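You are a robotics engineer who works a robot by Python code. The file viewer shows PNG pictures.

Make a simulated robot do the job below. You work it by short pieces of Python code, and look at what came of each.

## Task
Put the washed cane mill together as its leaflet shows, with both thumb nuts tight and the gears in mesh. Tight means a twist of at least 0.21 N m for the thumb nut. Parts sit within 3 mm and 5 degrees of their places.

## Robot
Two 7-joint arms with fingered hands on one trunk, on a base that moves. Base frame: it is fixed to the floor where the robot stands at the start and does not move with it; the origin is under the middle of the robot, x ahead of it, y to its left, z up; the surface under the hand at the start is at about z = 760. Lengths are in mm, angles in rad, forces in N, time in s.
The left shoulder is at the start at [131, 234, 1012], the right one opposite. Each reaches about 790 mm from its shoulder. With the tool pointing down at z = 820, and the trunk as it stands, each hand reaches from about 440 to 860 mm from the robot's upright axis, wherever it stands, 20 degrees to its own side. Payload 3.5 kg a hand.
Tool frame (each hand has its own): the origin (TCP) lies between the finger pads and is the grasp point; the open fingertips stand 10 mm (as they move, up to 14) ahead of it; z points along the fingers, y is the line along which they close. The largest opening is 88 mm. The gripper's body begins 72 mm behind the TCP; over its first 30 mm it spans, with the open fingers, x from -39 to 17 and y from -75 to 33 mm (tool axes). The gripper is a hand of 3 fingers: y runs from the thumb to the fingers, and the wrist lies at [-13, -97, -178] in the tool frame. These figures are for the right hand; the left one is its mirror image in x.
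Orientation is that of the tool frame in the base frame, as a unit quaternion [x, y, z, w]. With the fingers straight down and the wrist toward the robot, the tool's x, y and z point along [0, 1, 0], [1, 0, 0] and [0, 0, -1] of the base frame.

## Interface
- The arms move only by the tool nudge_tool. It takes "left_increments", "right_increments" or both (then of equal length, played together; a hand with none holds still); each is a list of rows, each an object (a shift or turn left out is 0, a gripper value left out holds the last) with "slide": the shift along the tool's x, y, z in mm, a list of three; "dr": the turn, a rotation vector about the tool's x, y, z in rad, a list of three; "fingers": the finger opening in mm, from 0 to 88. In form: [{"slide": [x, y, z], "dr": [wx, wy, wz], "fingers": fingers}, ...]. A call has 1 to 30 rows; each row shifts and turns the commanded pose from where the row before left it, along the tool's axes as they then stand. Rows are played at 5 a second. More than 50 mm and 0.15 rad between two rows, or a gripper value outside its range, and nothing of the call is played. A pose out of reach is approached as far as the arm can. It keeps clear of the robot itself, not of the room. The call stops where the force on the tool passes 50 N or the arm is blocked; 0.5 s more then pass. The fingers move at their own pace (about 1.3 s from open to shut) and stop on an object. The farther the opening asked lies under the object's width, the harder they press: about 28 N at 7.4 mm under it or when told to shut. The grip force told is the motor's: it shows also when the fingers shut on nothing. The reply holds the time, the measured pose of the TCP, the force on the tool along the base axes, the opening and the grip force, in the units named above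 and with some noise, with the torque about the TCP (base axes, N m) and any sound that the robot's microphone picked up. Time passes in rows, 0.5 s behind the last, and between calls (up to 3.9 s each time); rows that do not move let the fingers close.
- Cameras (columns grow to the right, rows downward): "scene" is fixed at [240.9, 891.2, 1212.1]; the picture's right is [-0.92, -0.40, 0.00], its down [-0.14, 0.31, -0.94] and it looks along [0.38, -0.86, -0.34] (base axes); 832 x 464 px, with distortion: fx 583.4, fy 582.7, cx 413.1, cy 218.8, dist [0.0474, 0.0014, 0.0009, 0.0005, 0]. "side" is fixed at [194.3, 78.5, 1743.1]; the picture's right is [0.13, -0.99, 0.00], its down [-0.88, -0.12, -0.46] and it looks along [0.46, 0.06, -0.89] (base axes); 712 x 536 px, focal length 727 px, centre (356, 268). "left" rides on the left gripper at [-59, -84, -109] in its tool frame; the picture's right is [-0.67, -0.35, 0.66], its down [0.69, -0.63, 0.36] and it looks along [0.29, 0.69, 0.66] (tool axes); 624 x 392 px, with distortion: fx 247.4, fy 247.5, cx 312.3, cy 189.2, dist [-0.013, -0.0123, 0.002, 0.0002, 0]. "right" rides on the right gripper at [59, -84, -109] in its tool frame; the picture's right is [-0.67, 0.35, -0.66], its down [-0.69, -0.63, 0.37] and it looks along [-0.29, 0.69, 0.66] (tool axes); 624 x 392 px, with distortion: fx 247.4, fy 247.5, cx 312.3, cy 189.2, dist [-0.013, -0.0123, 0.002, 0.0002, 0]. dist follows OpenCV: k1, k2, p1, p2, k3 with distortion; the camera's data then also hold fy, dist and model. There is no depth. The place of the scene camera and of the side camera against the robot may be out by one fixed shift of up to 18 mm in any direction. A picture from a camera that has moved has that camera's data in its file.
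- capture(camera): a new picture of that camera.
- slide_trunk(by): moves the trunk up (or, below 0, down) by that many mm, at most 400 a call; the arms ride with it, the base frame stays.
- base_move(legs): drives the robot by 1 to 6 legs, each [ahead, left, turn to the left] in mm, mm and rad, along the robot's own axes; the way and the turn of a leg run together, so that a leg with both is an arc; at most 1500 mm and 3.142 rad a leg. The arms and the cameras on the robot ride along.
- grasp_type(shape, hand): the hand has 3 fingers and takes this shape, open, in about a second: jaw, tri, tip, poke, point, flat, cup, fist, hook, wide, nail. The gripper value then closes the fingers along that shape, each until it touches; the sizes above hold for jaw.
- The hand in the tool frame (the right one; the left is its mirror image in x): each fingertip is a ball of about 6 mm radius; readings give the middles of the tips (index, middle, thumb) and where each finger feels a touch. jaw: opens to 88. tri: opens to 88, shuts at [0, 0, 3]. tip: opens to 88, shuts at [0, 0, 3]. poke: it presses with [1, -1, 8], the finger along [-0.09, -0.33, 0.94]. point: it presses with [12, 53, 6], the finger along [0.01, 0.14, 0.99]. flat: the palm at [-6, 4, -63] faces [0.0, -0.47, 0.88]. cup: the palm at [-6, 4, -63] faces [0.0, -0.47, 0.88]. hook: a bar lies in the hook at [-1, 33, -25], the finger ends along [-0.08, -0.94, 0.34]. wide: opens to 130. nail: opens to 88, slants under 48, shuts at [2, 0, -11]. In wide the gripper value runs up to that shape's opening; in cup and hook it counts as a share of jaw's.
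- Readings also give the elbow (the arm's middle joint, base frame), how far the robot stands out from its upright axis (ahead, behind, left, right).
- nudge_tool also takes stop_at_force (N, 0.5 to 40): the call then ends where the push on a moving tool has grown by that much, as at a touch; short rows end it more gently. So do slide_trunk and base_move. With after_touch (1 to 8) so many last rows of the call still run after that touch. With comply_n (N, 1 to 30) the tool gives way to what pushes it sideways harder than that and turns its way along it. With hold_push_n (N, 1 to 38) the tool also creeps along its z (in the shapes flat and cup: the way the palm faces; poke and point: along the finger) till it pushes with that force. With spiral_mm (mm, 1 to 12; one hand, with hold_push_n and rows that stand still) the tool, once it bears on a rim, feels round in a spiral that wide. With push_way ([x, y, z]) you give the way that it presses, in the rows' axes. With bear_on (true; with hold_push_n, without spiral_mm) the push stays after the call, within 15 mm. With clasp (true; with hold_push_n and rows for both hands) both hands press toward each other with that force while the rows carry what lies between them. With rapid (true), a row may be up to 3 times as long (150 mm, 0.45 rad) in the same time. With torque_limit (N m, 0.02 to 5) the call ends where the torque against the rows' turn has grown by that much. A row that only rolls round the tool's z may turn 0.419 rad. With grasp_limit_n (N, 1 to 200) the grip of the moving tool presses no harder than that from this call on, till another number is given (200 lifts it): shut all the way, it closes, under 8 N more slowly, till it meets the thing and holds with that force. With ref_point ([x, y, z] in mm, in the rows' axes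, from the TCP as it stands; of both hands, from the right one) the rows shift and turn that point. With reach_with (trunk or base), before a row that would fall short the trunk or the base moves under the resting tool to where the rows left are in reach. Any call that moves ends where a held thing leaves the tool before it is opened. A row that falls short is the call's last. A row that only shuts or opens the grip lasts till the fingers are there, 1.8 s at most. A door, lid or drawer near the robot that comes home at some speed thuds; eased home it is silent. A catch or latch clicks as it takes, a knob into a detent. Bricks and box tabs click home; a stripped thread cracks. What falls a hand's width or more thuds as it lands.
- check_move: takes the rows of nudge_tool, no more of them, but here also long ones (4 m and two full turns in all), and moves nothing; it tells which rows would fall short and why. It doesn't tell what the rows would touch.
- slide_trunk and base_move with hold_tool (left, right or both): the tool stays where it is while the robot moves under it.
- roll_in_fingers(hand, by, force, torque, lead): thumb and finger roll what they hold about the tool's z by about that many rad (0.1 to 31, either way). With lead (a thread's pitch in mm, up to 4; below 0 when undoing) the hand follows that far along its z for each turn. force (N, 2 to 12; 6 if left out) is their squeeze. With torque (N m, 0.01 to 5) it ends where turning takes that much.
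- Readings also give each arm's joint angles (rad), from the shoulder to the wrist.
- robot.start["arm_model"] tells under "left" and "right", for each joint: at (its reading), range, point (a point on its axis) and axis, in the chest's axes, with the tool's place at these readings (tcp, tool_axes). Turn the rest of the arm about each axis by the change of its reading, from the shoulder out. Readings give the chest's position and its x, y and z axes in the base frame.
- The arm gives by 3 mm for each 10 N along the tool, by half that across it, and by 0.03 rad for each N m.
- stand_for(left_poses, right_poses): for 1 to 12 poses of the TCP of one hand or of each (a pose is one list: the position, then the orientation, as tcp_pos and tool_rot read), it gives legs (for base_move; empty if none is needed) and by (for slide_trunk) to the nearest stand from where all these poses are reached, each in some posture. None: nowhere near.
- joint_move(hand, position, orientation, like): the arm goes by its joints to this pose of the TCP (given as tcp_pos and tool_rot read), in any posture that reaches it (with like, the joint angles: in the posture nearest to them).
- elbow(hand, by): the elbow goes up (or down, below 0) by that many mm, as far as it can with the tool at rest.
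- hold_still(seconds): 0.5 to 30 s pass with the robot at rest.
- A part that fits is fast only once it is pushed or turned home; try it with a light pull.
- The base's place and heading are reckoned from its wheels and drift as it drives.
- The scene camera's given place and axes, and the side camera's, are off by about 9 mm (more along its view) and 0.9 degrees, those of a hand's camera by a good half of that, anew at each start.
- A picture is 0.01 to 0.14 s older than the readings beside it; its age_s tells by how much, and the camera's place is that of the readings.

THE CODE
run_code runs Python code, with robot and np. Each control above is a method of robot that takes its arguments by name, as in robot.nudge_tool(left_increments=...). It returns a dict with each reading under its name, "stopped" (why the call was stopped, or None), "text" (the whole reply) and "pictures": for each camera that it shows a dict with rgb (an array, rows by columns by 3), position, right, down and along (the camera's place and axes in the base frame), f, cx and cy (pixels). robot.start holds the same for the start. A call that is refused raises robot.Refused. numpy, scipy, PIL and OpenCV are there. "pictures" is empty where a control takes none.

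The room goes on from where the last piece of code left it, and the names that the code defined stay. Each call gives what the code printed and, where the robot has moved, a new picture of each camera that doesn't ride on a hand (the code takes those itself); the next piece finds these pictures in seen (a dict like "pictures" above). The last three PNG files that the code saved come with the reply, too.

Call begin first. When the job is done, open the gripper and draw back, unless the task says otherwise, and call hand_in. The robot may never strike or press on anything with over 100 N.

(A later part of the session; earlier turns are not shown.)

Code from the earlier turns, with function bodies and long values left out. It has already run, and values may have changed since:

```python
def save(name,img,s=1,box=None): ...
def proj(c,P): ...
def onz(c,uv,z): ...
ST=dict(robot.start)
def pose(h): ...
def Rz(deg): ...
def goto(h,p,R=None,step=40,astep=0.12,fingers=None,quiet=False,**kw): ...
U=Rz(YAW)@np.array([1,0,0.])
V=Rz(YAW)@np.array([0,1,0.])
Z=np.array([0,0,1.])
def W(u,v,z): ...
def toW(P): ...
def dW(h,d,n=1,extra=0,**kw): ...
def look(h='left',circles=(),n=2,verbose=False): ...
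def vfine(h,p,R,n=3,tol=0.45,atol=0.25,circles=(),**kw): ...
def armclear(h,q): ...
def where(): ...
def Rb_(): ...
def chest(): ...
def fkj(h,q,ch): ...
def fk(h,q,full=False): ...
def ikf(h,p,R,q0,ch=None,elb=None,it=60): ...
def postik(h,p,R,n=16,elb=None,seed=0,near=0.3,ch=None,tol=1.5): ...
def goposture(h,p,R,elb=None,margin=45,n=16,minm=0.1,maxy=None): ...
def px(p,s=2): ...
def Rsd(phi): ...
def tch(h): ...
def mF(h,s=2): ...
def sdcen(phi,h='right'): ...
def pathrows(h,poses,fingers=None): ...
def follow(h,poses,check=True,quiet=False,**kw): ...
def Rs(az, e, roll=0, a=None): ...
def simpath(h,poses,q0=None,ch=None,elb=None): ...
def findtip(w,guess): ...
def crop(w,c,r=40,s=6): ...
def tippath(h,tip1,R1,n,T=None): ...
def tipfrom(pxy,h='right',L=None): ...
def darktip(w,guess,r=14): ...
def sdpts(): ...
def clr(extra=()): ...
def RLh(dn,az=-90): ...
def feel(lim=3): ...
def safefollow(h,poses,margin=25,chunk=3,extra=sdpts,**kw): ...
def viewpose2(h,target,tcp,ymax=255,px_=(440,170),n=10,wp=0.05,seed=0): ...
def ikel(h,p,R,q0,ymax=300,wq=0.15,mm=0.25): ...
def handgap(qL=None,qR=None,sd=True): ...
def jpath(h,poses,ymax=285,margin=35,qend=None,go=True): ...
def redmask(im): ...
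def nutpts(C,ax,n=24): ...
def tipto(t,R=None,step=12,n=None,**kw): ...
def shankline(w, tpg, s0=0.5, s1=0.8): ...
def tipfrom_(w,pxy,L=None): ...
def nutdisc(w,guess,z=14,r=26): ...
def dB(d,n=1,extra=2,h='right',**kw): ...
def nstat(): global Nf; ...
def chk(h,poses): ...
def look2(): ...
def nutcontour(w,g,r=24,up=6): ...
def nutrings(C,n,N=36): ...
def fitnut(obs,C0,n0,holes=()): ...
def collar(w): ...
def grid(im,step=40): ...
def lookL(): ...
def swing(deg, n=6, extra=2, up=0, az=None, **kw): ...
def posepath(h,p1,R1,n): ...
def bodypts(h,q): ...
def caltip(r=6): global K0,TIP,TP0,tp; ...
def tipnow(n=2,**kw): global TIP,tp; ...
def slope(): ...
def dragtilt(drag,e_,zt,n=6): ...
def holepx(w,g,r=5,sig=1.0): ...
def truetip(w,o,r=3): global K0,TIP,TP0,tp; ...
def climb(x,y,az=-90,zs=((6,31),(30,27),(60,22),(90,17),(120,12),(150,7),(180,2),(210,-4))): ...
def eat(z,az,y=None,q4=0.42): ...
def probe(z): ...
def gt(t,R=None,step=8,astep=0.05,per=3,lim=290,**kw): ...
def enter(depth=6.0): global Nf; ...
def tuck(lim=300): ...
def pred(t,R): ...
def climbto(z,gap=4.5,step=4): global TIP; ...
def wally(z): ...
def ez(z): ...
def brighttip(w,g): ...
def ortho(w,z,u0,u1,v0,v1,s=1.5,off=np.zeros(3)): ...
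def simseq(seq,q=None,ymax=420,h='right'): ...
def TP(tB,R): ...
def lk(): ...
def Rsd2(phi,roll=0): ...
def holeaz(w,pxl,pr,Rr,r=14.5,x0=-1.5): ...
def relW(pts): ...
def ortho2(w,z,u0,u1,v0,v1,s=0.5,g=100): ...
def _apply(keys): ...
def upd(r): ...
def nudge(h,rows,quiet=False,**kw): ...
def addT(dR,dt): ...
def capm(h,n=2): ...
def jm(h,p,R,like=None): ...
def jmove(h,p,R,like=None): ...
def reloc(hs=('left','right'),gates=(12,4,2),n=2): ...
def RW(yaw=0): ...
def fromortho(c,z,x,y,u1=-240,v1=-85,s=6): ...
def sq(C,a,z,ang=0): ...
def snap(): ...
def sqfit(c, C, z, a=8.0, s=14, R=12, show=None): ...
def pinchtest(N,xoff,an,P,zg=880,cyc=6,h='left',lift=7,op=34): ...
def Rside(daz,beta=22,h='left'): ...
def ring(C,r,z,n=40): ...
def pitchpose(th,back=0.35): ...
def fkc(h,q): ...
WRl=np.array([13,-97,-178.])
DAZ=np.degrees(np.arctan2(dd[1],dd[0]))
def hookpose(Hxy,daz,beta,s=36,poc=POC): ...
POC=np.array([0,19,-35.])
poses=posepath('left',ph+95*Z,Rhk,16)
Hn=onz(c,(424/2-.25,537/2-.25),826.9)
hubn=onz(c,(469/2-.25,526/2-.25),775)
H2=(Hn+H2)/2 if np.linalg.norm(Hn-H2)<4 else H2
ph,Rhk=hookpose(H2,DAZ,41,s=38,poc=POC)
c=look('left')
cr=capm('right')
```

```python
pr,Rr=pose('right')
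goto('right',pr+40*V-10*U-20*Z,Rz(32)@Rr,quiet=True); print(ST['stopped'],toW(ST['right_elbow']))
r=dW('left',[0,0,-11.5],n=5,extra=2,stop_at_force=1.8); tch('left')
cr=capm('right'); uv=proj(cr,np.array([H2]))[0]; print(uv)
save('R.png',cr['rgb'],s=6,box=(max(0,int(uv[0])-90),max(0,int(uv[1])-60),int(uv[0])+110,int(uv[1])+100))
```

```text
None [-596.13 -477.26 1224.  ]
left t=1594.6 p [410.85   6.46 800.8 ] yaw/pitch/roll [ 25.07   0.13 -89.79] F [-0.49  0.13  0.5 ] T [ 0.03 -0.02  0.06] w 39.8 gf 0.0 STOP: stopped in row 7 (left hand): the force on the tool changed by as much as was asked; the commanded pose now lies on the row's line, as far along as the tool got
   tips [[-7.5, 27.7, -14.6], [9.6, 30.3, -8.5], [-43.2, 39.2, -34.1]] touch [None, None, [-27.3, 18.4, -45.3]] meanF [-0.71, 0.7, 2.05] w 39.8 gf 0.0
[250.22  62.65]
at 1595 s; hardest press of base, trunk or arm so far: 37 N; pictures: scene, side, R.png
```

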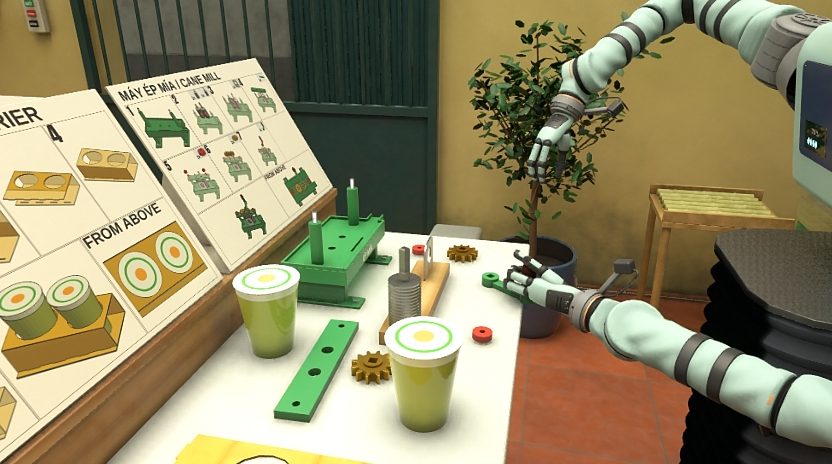

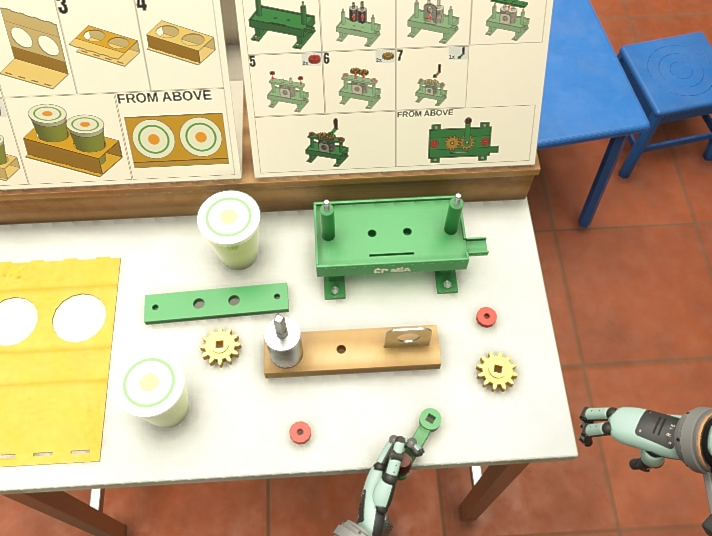

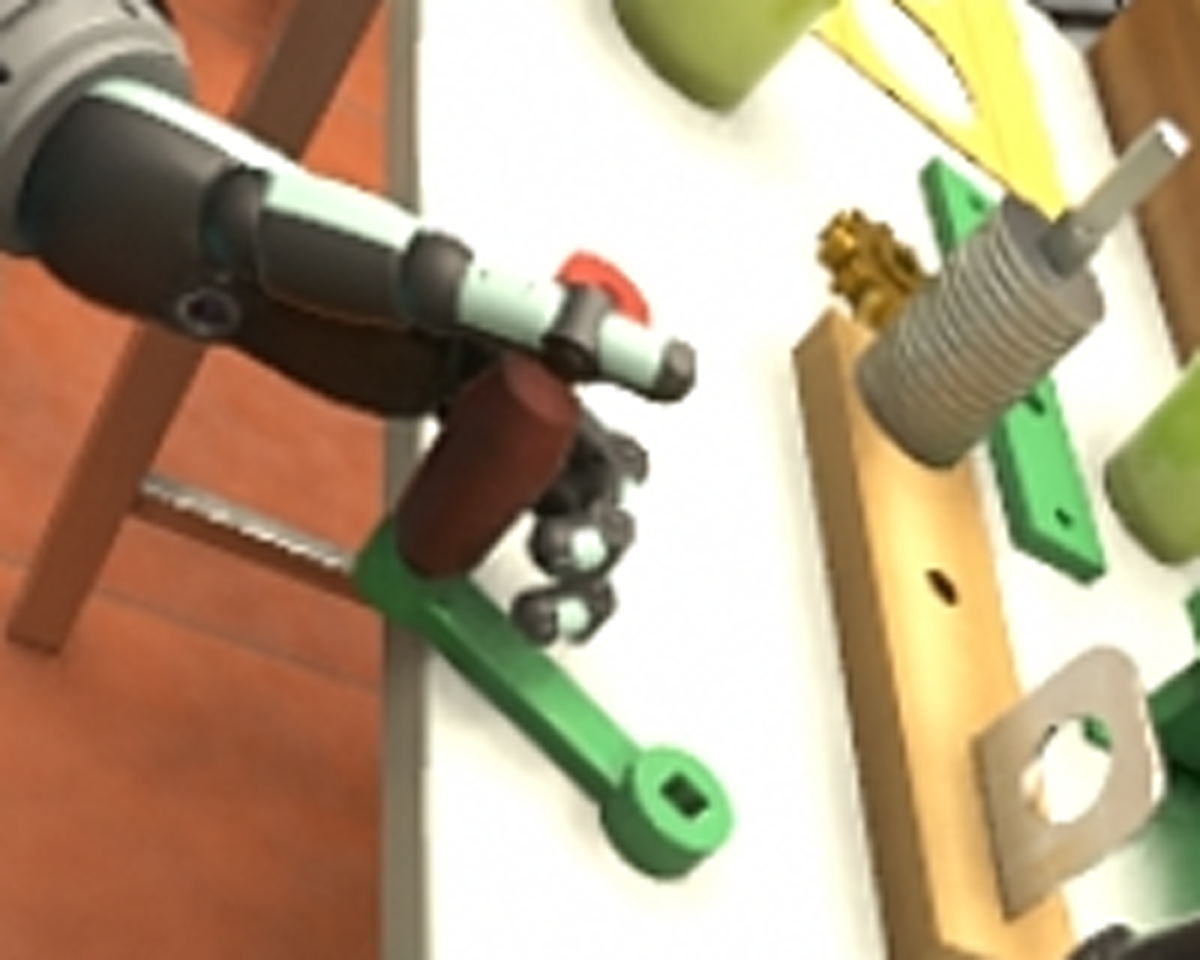

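```python
dW('left',[0,0,3.5],n=2,extra=2,quiet=True); tch('left')
ims=[]
for g in (70,58,48,40,32):
    nudge('left',[{'fingers':g},{},{}],quiet=True,grasp_limit_n=15); print(g); tch('left')
    ims.append(capm('right',1)['rgb'][20:160,190:330])
    if ST['stopped'] or ST['left_finger_force']>6: break
while len(ims)<6: ims.append(ims[0]*0)
save('R.png',np.vstack([np.hstack(ims[:3]),np.hstack(ims[3:])]),s=4)
```

```text
tips [[-7.5, 27.7, -14.6], [9.6, 30.3, -8.5], [-40.9, 40.7, -35.0]] touch None meanF [0.03, 0.15, 0.38] w 39.8 gf 0.0
70
   tips [[-5.8, 18.7, -18.9], [9.4, 20.5, -13.9], [-41.0, 41.5, -34.6]] touch None meanF [0.03, -0.24, -0.04] w 32.1 gf 0.0
58
   tips [[-5.8, 10.6, -24.6], [9.1, 12.0, -21.2], [-40.5, 40.8, -34.5]] touch [[-6.1, 12.2, -28.3], None, None] meanF [0.41, -0.05, 0.3] w 23.5 gf 1.5
48
   tips [[-5.8, 9.7, -24.4], [8.3, 9.6, -22.9], [-38.1, 42.0, -36.3]] touch [[-6.4, 11.2, -28.2], None, [-23.5, 15.2, -49.0]] meanF [0.27, -0.09, 0.06] w 21.8 gf 2.3
40
   tips [[-5.7, 8.9, -25.9], [9.2, 7.5, -27.1], [-40.6, 40.5, -34.8]] touch [[-6.7, 9.1, -29.6], [7.6, 10.0, -30.8], [-23.7, 14.2, -49.6]] meanF [0.38, -0.28, -0.23] w 18.8 gf 3.5
32
   tips [[-6.1, 5.9, -29.8], [7.4, 3.8, -30.6], [-41.3, 39.9, -35.1]] touch [[-10.9, 23.5, -50.4], [8.0, 7.3, -33.9], [-22.4, 5.5, -53.6]] meanF [0.52, -0.4, 0.11] w 14.5 gf 3.9
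at 1601 s; hardest press of base, trunk or arm so far: 37 N; pictures: scene, side, R.png
```

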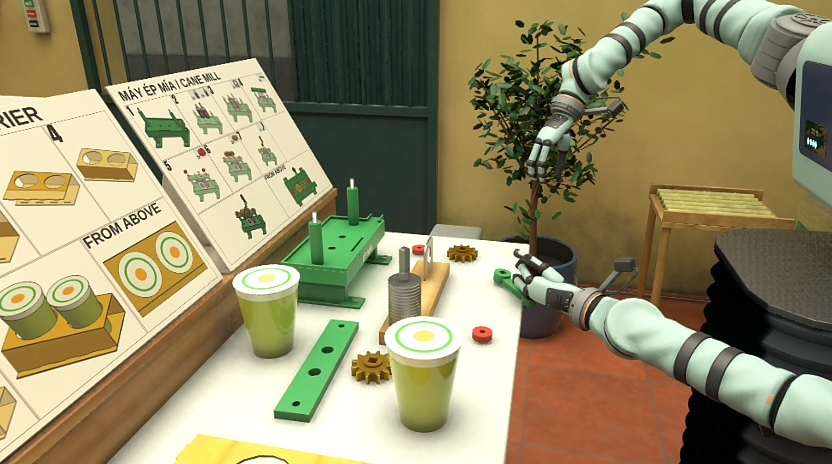

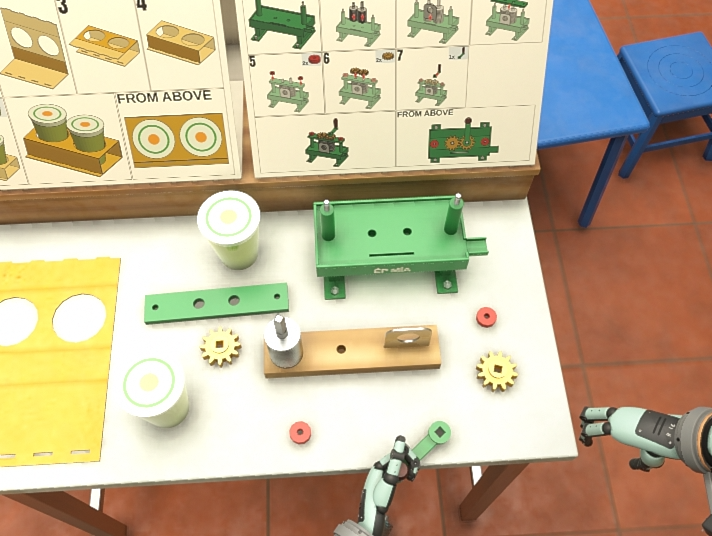

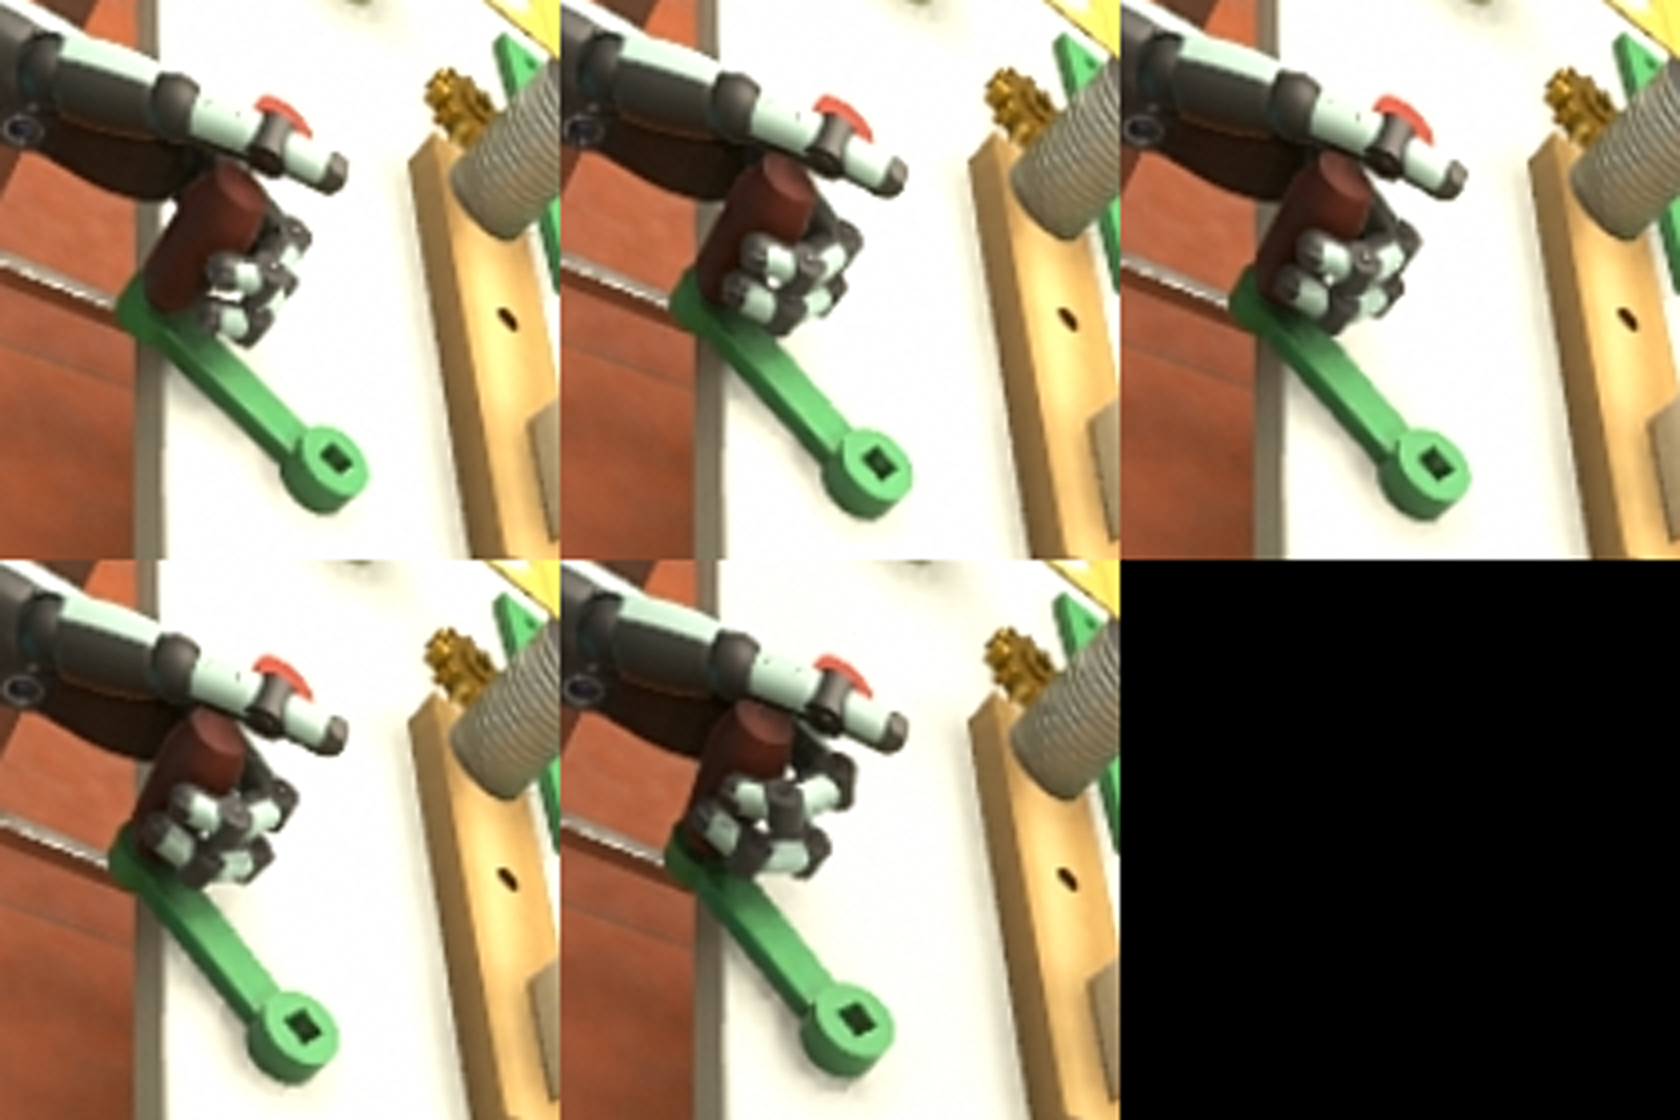

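```python
dW('left',[22,0,0],n=6,extra=2,stop_at_force=3); tch('left')
ims=[capm('right',1)['rgb'][20:160,200:340]]
for g in (24,16,8):
    if ST['stopped']: break
    nudge('left',[{'fingers':g},{},{}],quiet=True,grasp_limit_n=20); print(g); tch('left')
    ims.append(capm('right',1)['rgb'][20:160,200:340])
while len(ims)<4: ims.append(ims[0]*0)
save('R.png',np.vstack([np.hstack(ims[:2]),np.hstack(ims[2:])]),s=5)
```

```text
left t=1602.5 p [418.91   7.54 805.1 ] yaw/pitch/roll [ 24.85   0.26 -89.88] F [-0.69  0.14  1.5 ] T [ 0.05 -0.01 -0.02] w 14.6 gf 0.5 STOP: stopped in row 4 (left hand): the force on the tool changed by as much as was asked; the commanded pose now lies on the row's line, as far along as the tool got
   tips [[-6.1, 5.9, -29.8], [7.4, 3.8, -30.6], [-42.1, 40.1, -35.1]] touch [[-11.0, 23.6, -50.4], [8.0, 6.6, -35.4], [-23.5, 8.0, -54.1]] meanF [0.52, -0.4, 0.11] w 14.6 gf 0.5
at 1603 s; hardest press of base, trunk or arm so far: 37 N; pictures: scene, side, R.png
```

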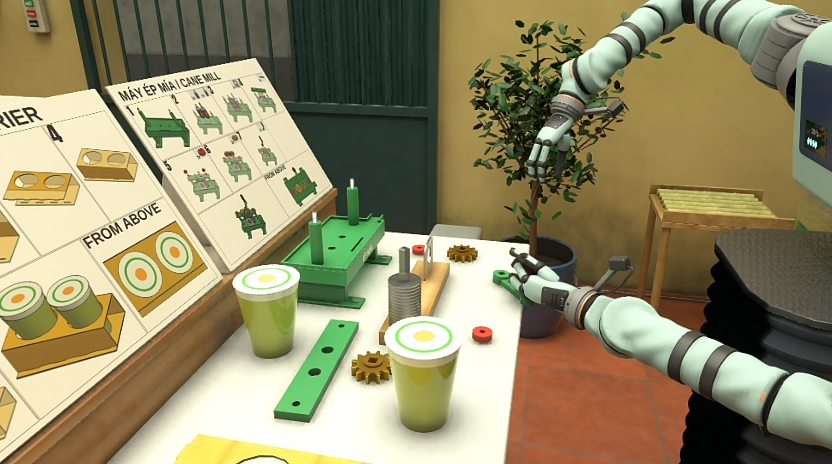

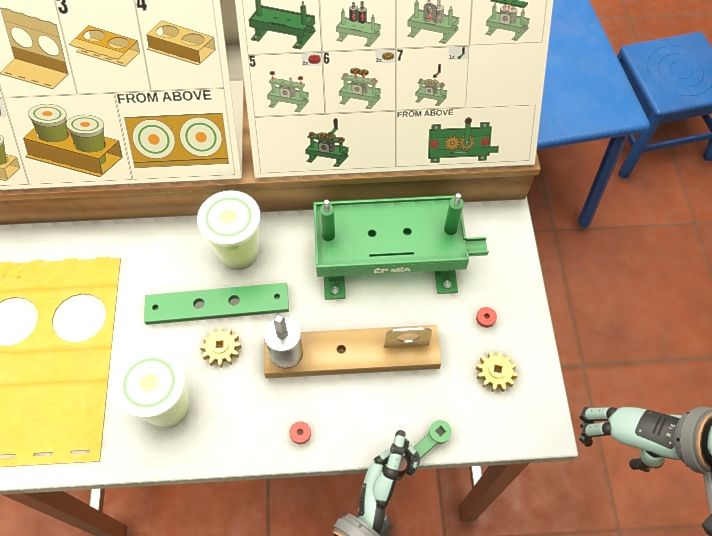

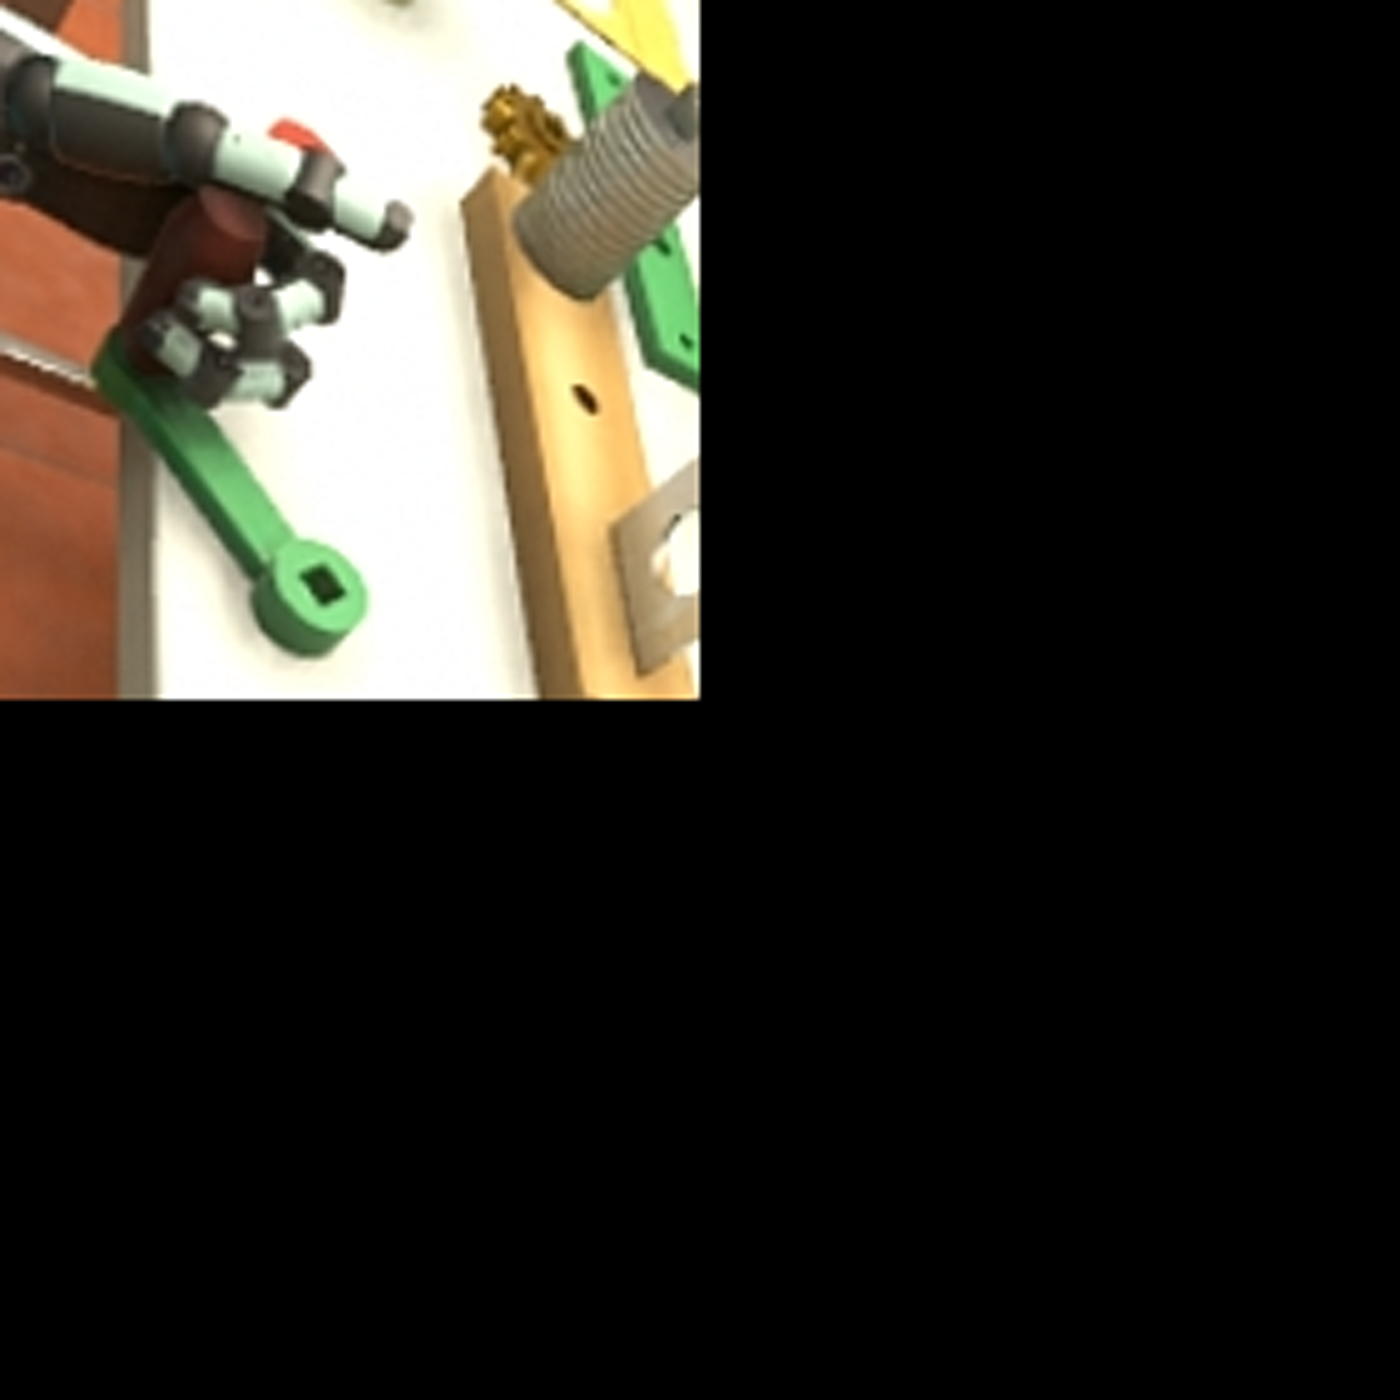

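```python
ims=[]
dW('left',[0,0,2],n=1,extra=2,quiet=True); tch('left')
ims.append(capm('right',1)['rgb'][20:160,200:340])
for g in (24,16,8):
    nudge('left',[{'fingers':g},{},{}],quiet=True,grasp_limit_n=20); print(g); tch('left')
    ims.append(capm('right',1)['rgb'][20:160,200:340])
    if ST['stopped']: print(ST['stopped']); break
while len(ims)<4: ims.append(ims[0]*0)
save('R.png',np.vstack([np.hstack(ims[:2]),np.hstack(ims[2:])]),s=5)
```

```text
tips [[-5.1, 6.3, -29.5], [7.4, 3.8, -30.6], [-42.1, 40.1, -35.1]] touch [[-10.9, 21.6, -49.8], [7.8, 5.9, -36.4], [-23.0, 7.2, -54.5]] meanF [0.1, -0.45, -0.17] w 14.5 gf 0.9
24
   tips [[-5.8, 4.7, -30.8], [8.2, 3.5, -33.4], [-42.1, 40.1, -35.1]] touch [[-6.6, 24.3, -50.3], [8.7, 5.2, -36.8], [-20.7, 7.2, -55.2]] meanF [0.32, -0.35, 0.07] w 12.9 gf 6.4
16
   tips [[-5.9, 3.4, -33.6], [7.5, 0.7, -36.3], [-42.1, 40.1, -35.1]] touch [[-8.4, 21.8, -52.0], [7.9, 3.7, -38.6], [-21.0, 5.8, -56.1]] meanF [0.47, -0.52, 0.87] w 8.8 gf 7.9
8
   tips [[-5.8, 1.4, -35.3], [7.9, -1.2, -38.4], [-43.0, 38.7, -34.6]] touch [[-5.6, 3.4, -37.9], [8.1, 2.8, -39.9], [-19.9, 5.5, -55.7]] meanF [0.51, 0.17, 1.02] w 7.4 gf 11.9
at 1606 s; hardest press of base, trunk or arm so far: 37 N; pictures: scene, side, R.png
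```

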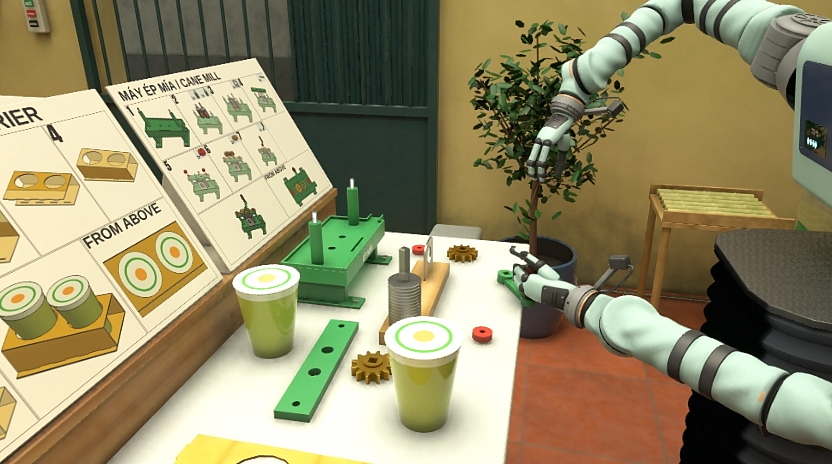

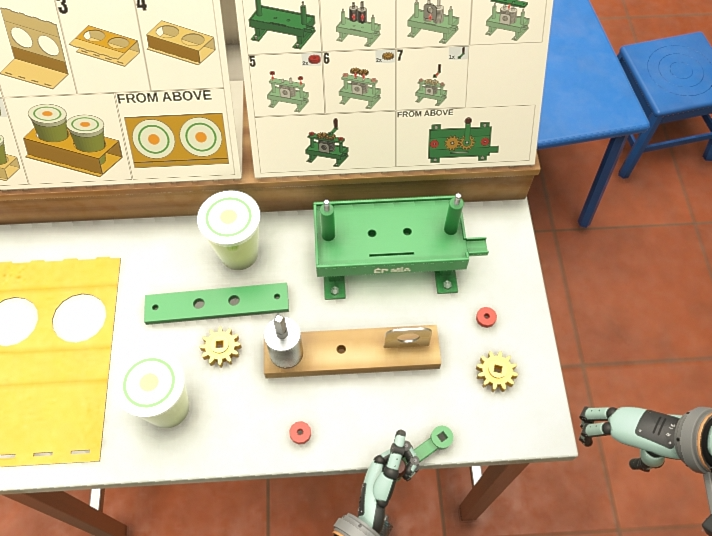

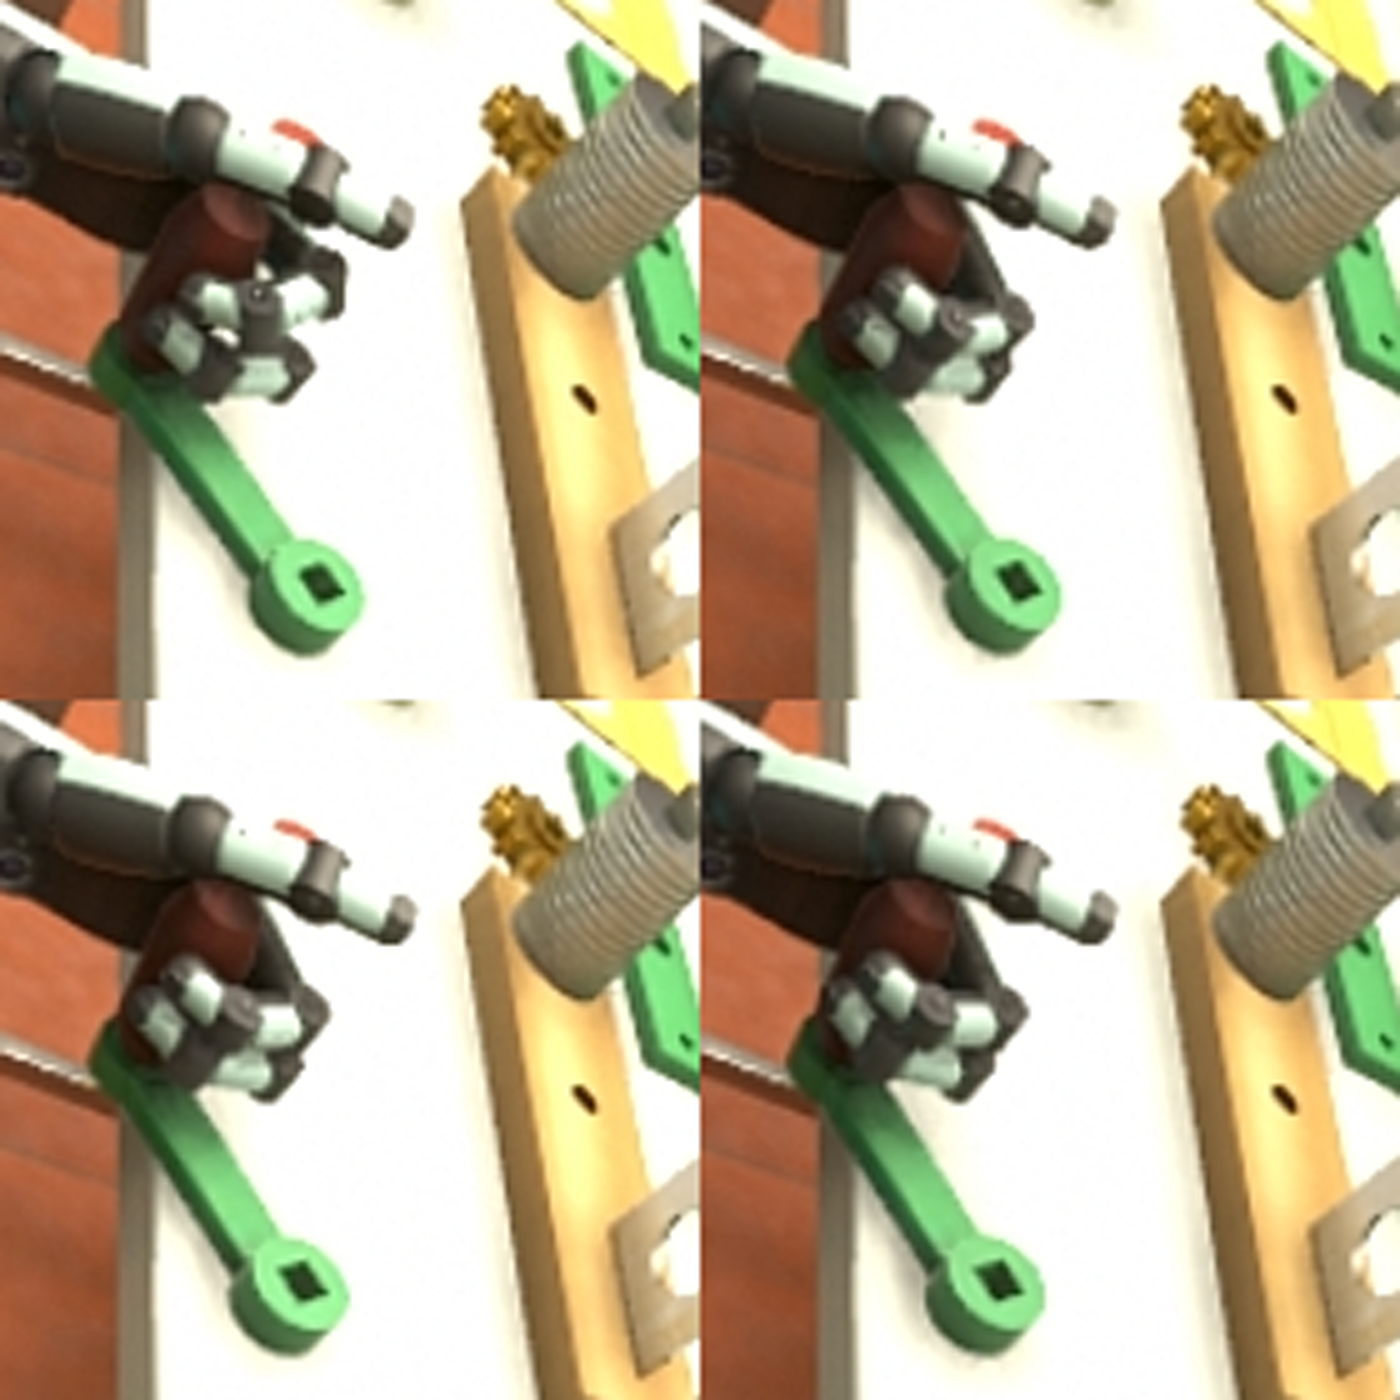

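```python
ims=[]
nudge('left',[{'fingers':3},{},{}],quiet=True,grasp_limit_n=22); tch('left')
ims.append(capm('right',1)['rgb'][20:160,200:340])
dW('left',[0,0,6],n=3,extra=4,quiet=True); tch('left'); print(ST['stopped'])
ims.append(capm('right',1)['rgb'][20:160,200:340])
save('R.png',np.hstack(ims),s=6)
```

```text
tips [[-5.4, -0.1, -36.9], [8.7, -3.6, -40.1], [-43.0, 38.7, -34.6]] touch [[-6.2, 1.6, -39.6], [9.5, 21.7, -48.8], [-20.4, 3.9, -57.3]] meanF [0.73, 0.18, 1.12] w 5.4 gf 15.4
   tips [[-6.8, -1.6, -36.8], [8.4, -4.4, -42.8], [-43.0, 38.7, -34.6]] touch [[-6.0, 0.2, -39.5], [8.2, -0.8, -43.4], [-19.8, 3.6, -56.9]] meanF [-0.2, 0.29, -1.34] w 4.0 gf 8.1
None
at 1609 s; hardest press of base, trunk or arm so far: 37 N; pictures: scene, side, R.png
```

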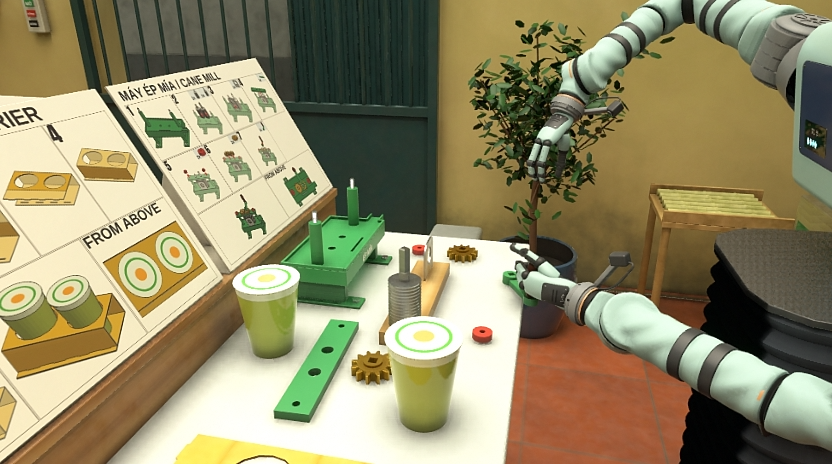

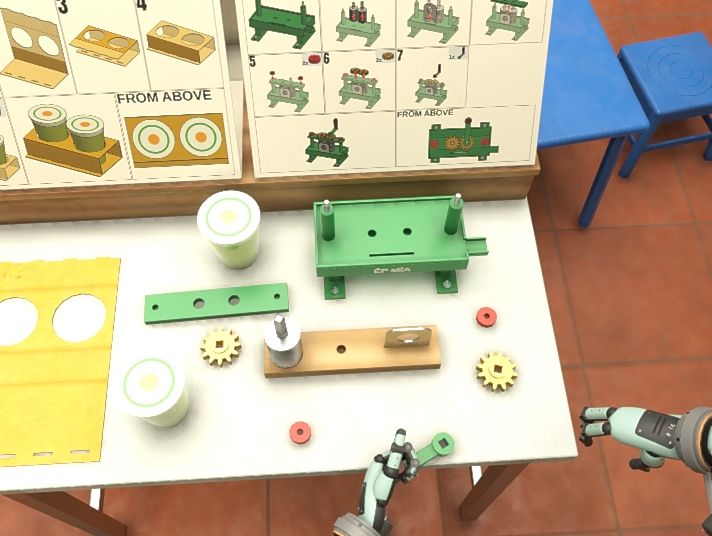

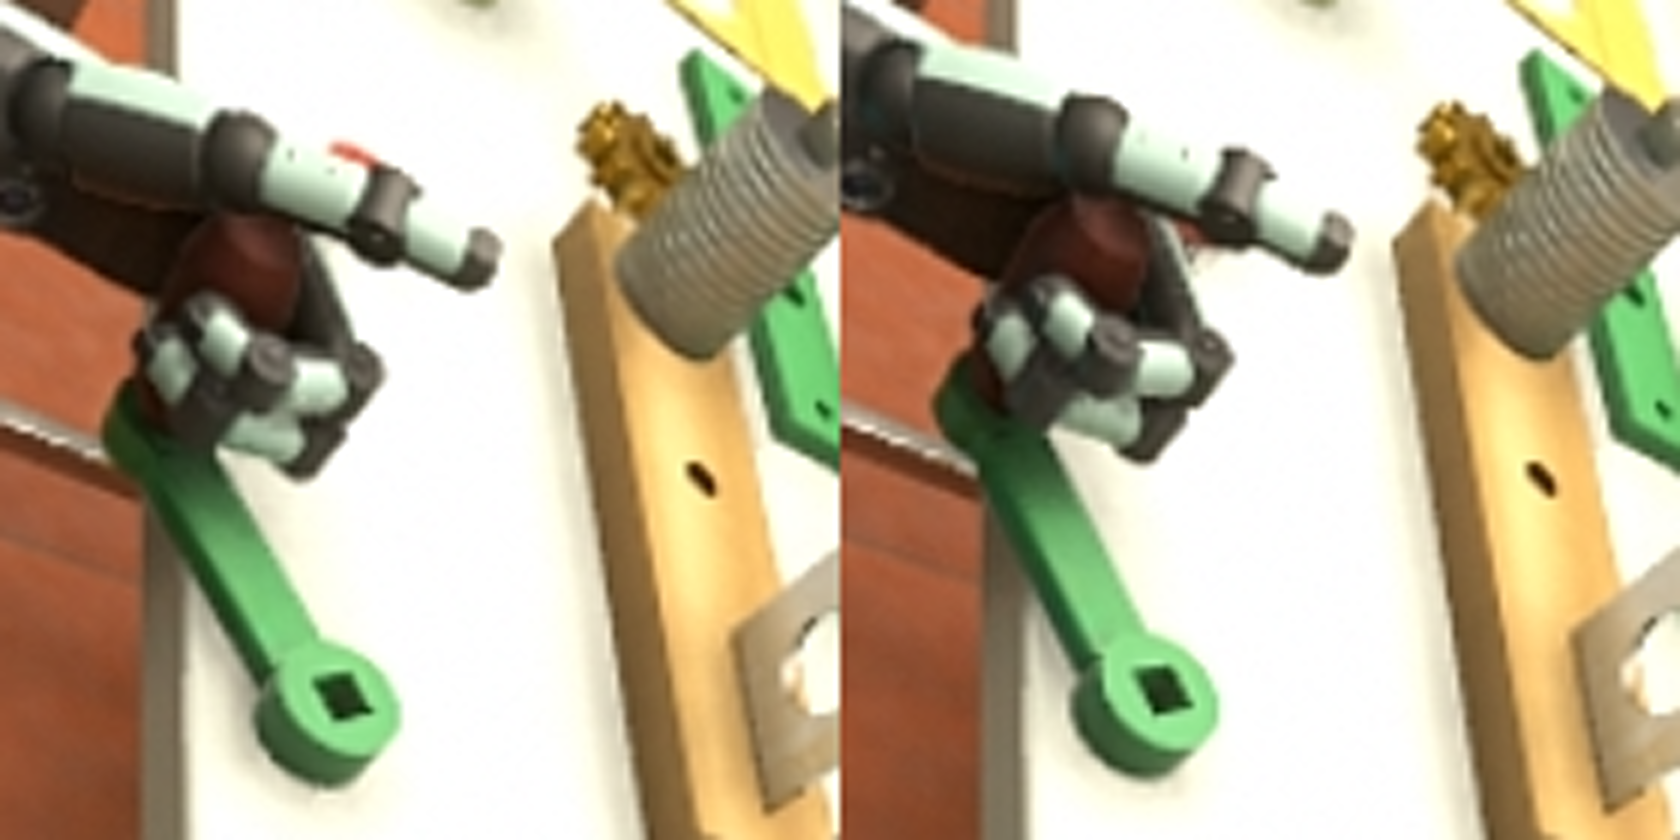

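```python
dW('left',[0,0,4],n=2,quiet=True)
if not ST['stopped']:
    dW('left',[55,0,0],n=11,extra=3,stop_at_force=4); tch('left')
save('R.png',capm('right',1)['rgb'][10:190,220:400],s=6)
print(toW(pose('left')[0]))
```

```text
left t=1612.8 p [472.19  17.28 815.5 ] yaw/pitch/roll [ 24.96   0.29 -89.99] F [-0.18  0.41 -1.8 ] T [-0.11  0.01  0.02] w 3.2 gf 6.1  
   tips [[-4.9, -1.8, -38.1], [9.7, -6.2, -43.1], [-42.1, 40.2, -35.0]] touch [[-5.0, 1.2, -40.5], [8.9, -2.0, -45.1], [-19.3, 3.1, -57.0]] meanF [-0.23, -0.16, -0.73] w 3.2 gf 6.1
[-277.83  -37.1   815.5 ]
at 1613 s; hardest press of base, trunk or arm so far: 37 N; pictures: scene, side, R.png
```

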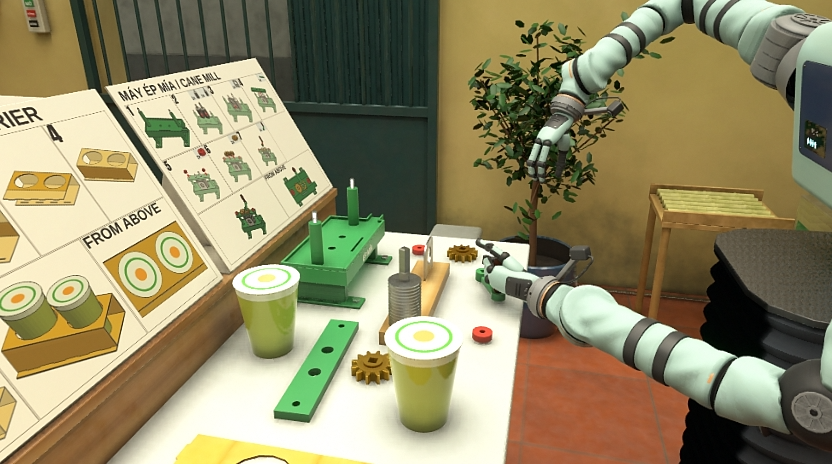

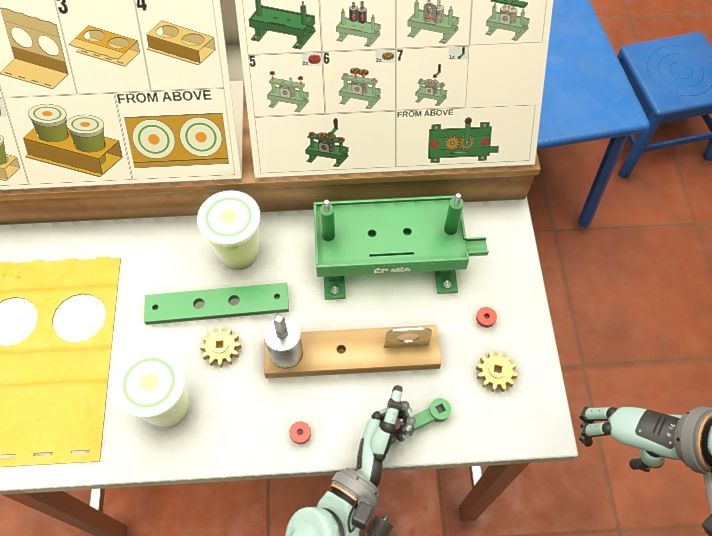

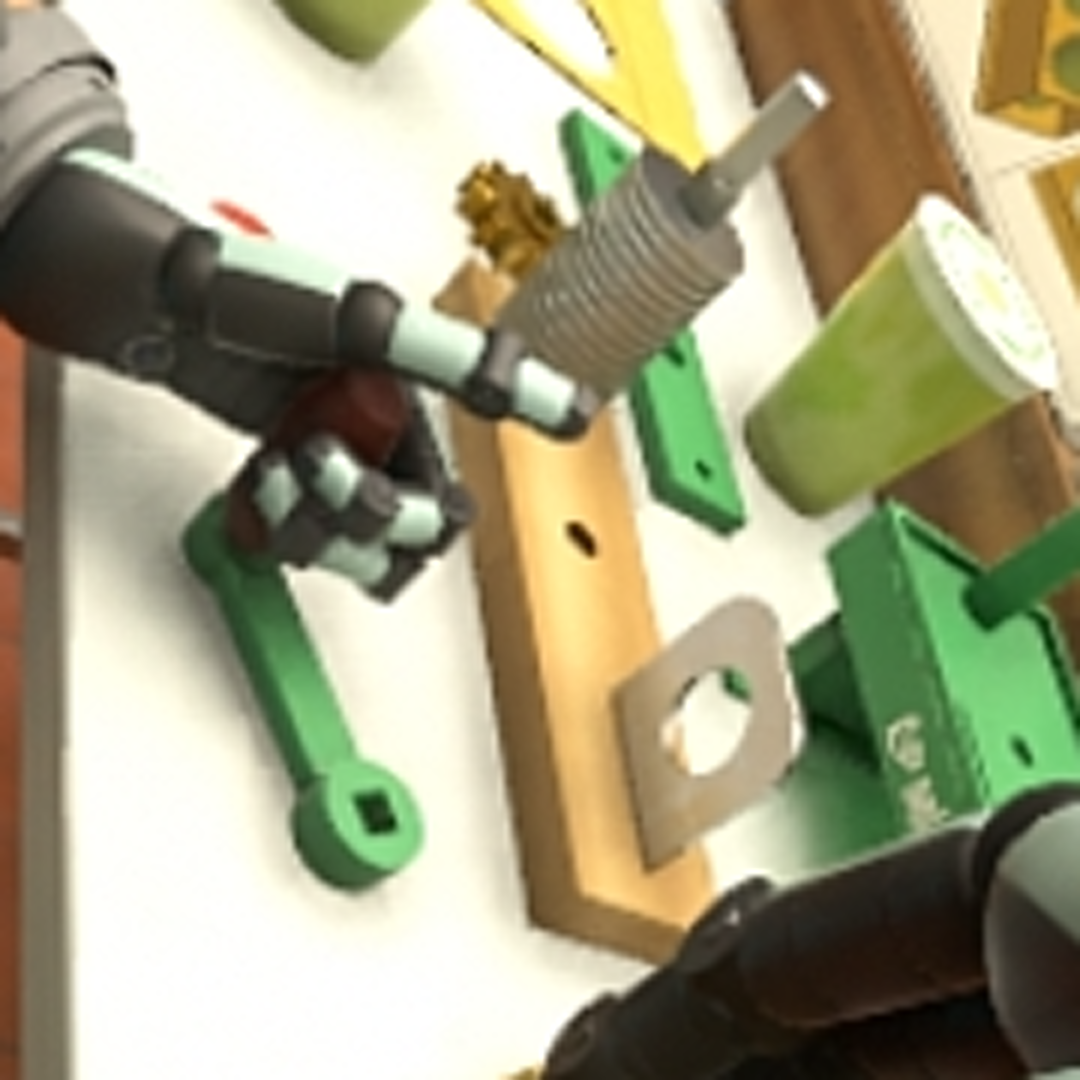

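```python
POC2=np.array([0,9,-49.])
p1,R1=pose('left'); Hc=p1+R1@POC2; print(toW(Hc))
Ht=W(-318,55,Hc[2])
def about(t): 
    R=Rz(36*t)@R1; return Hc+(Ht-Hc)*t-R@POC2,R
poses=[about(t) for t in np.linspace(0,1,15)[1:]]
print(chk('left',poses), toW(poses[-1][0]+poses[-1][1]@WRl))
follow('left',poses,stop_at_force=4); tch('left')
print(np.round(ST['left_joint angles'],2), toW(ST['left_elbow']))
save('R.png',capm('right',1)['rgb'][0:190,180:400],s=5)
```

```text
[-281.48   12.58  815.47]
ok [-485.01   54.89  803.04]
left t=1617.2 p [456.08  69.19 816.2 ] yaw/pitch/roll [ 61.1    0.43 -89.93] F [-0.44 -0.68 -1.8 ] T [-0.09 -0.1   0.01] w 3.2 gf 6.3  
   tips [[-4.9, -1.8, -38.1], [9.7, -6.2, -43.1], [-42.1, 40.2, -35.0]] touch [[-4.7, -0.1, -40.3], [9.4, -1.5, -45.3], [-18.0, 3.6, -56.9]] meanF [-0.23, -0.16, -0.73] w 3.2 gf 6.3
[ 0.47  0.24 -0.98  1.6   1.6   1.2  -0.3 ] [-631.43  300.76  837.  ]
at 1617 s; hardest press of base, trunk or arm so far: 37 N; pictures: scene, side, R.png
```

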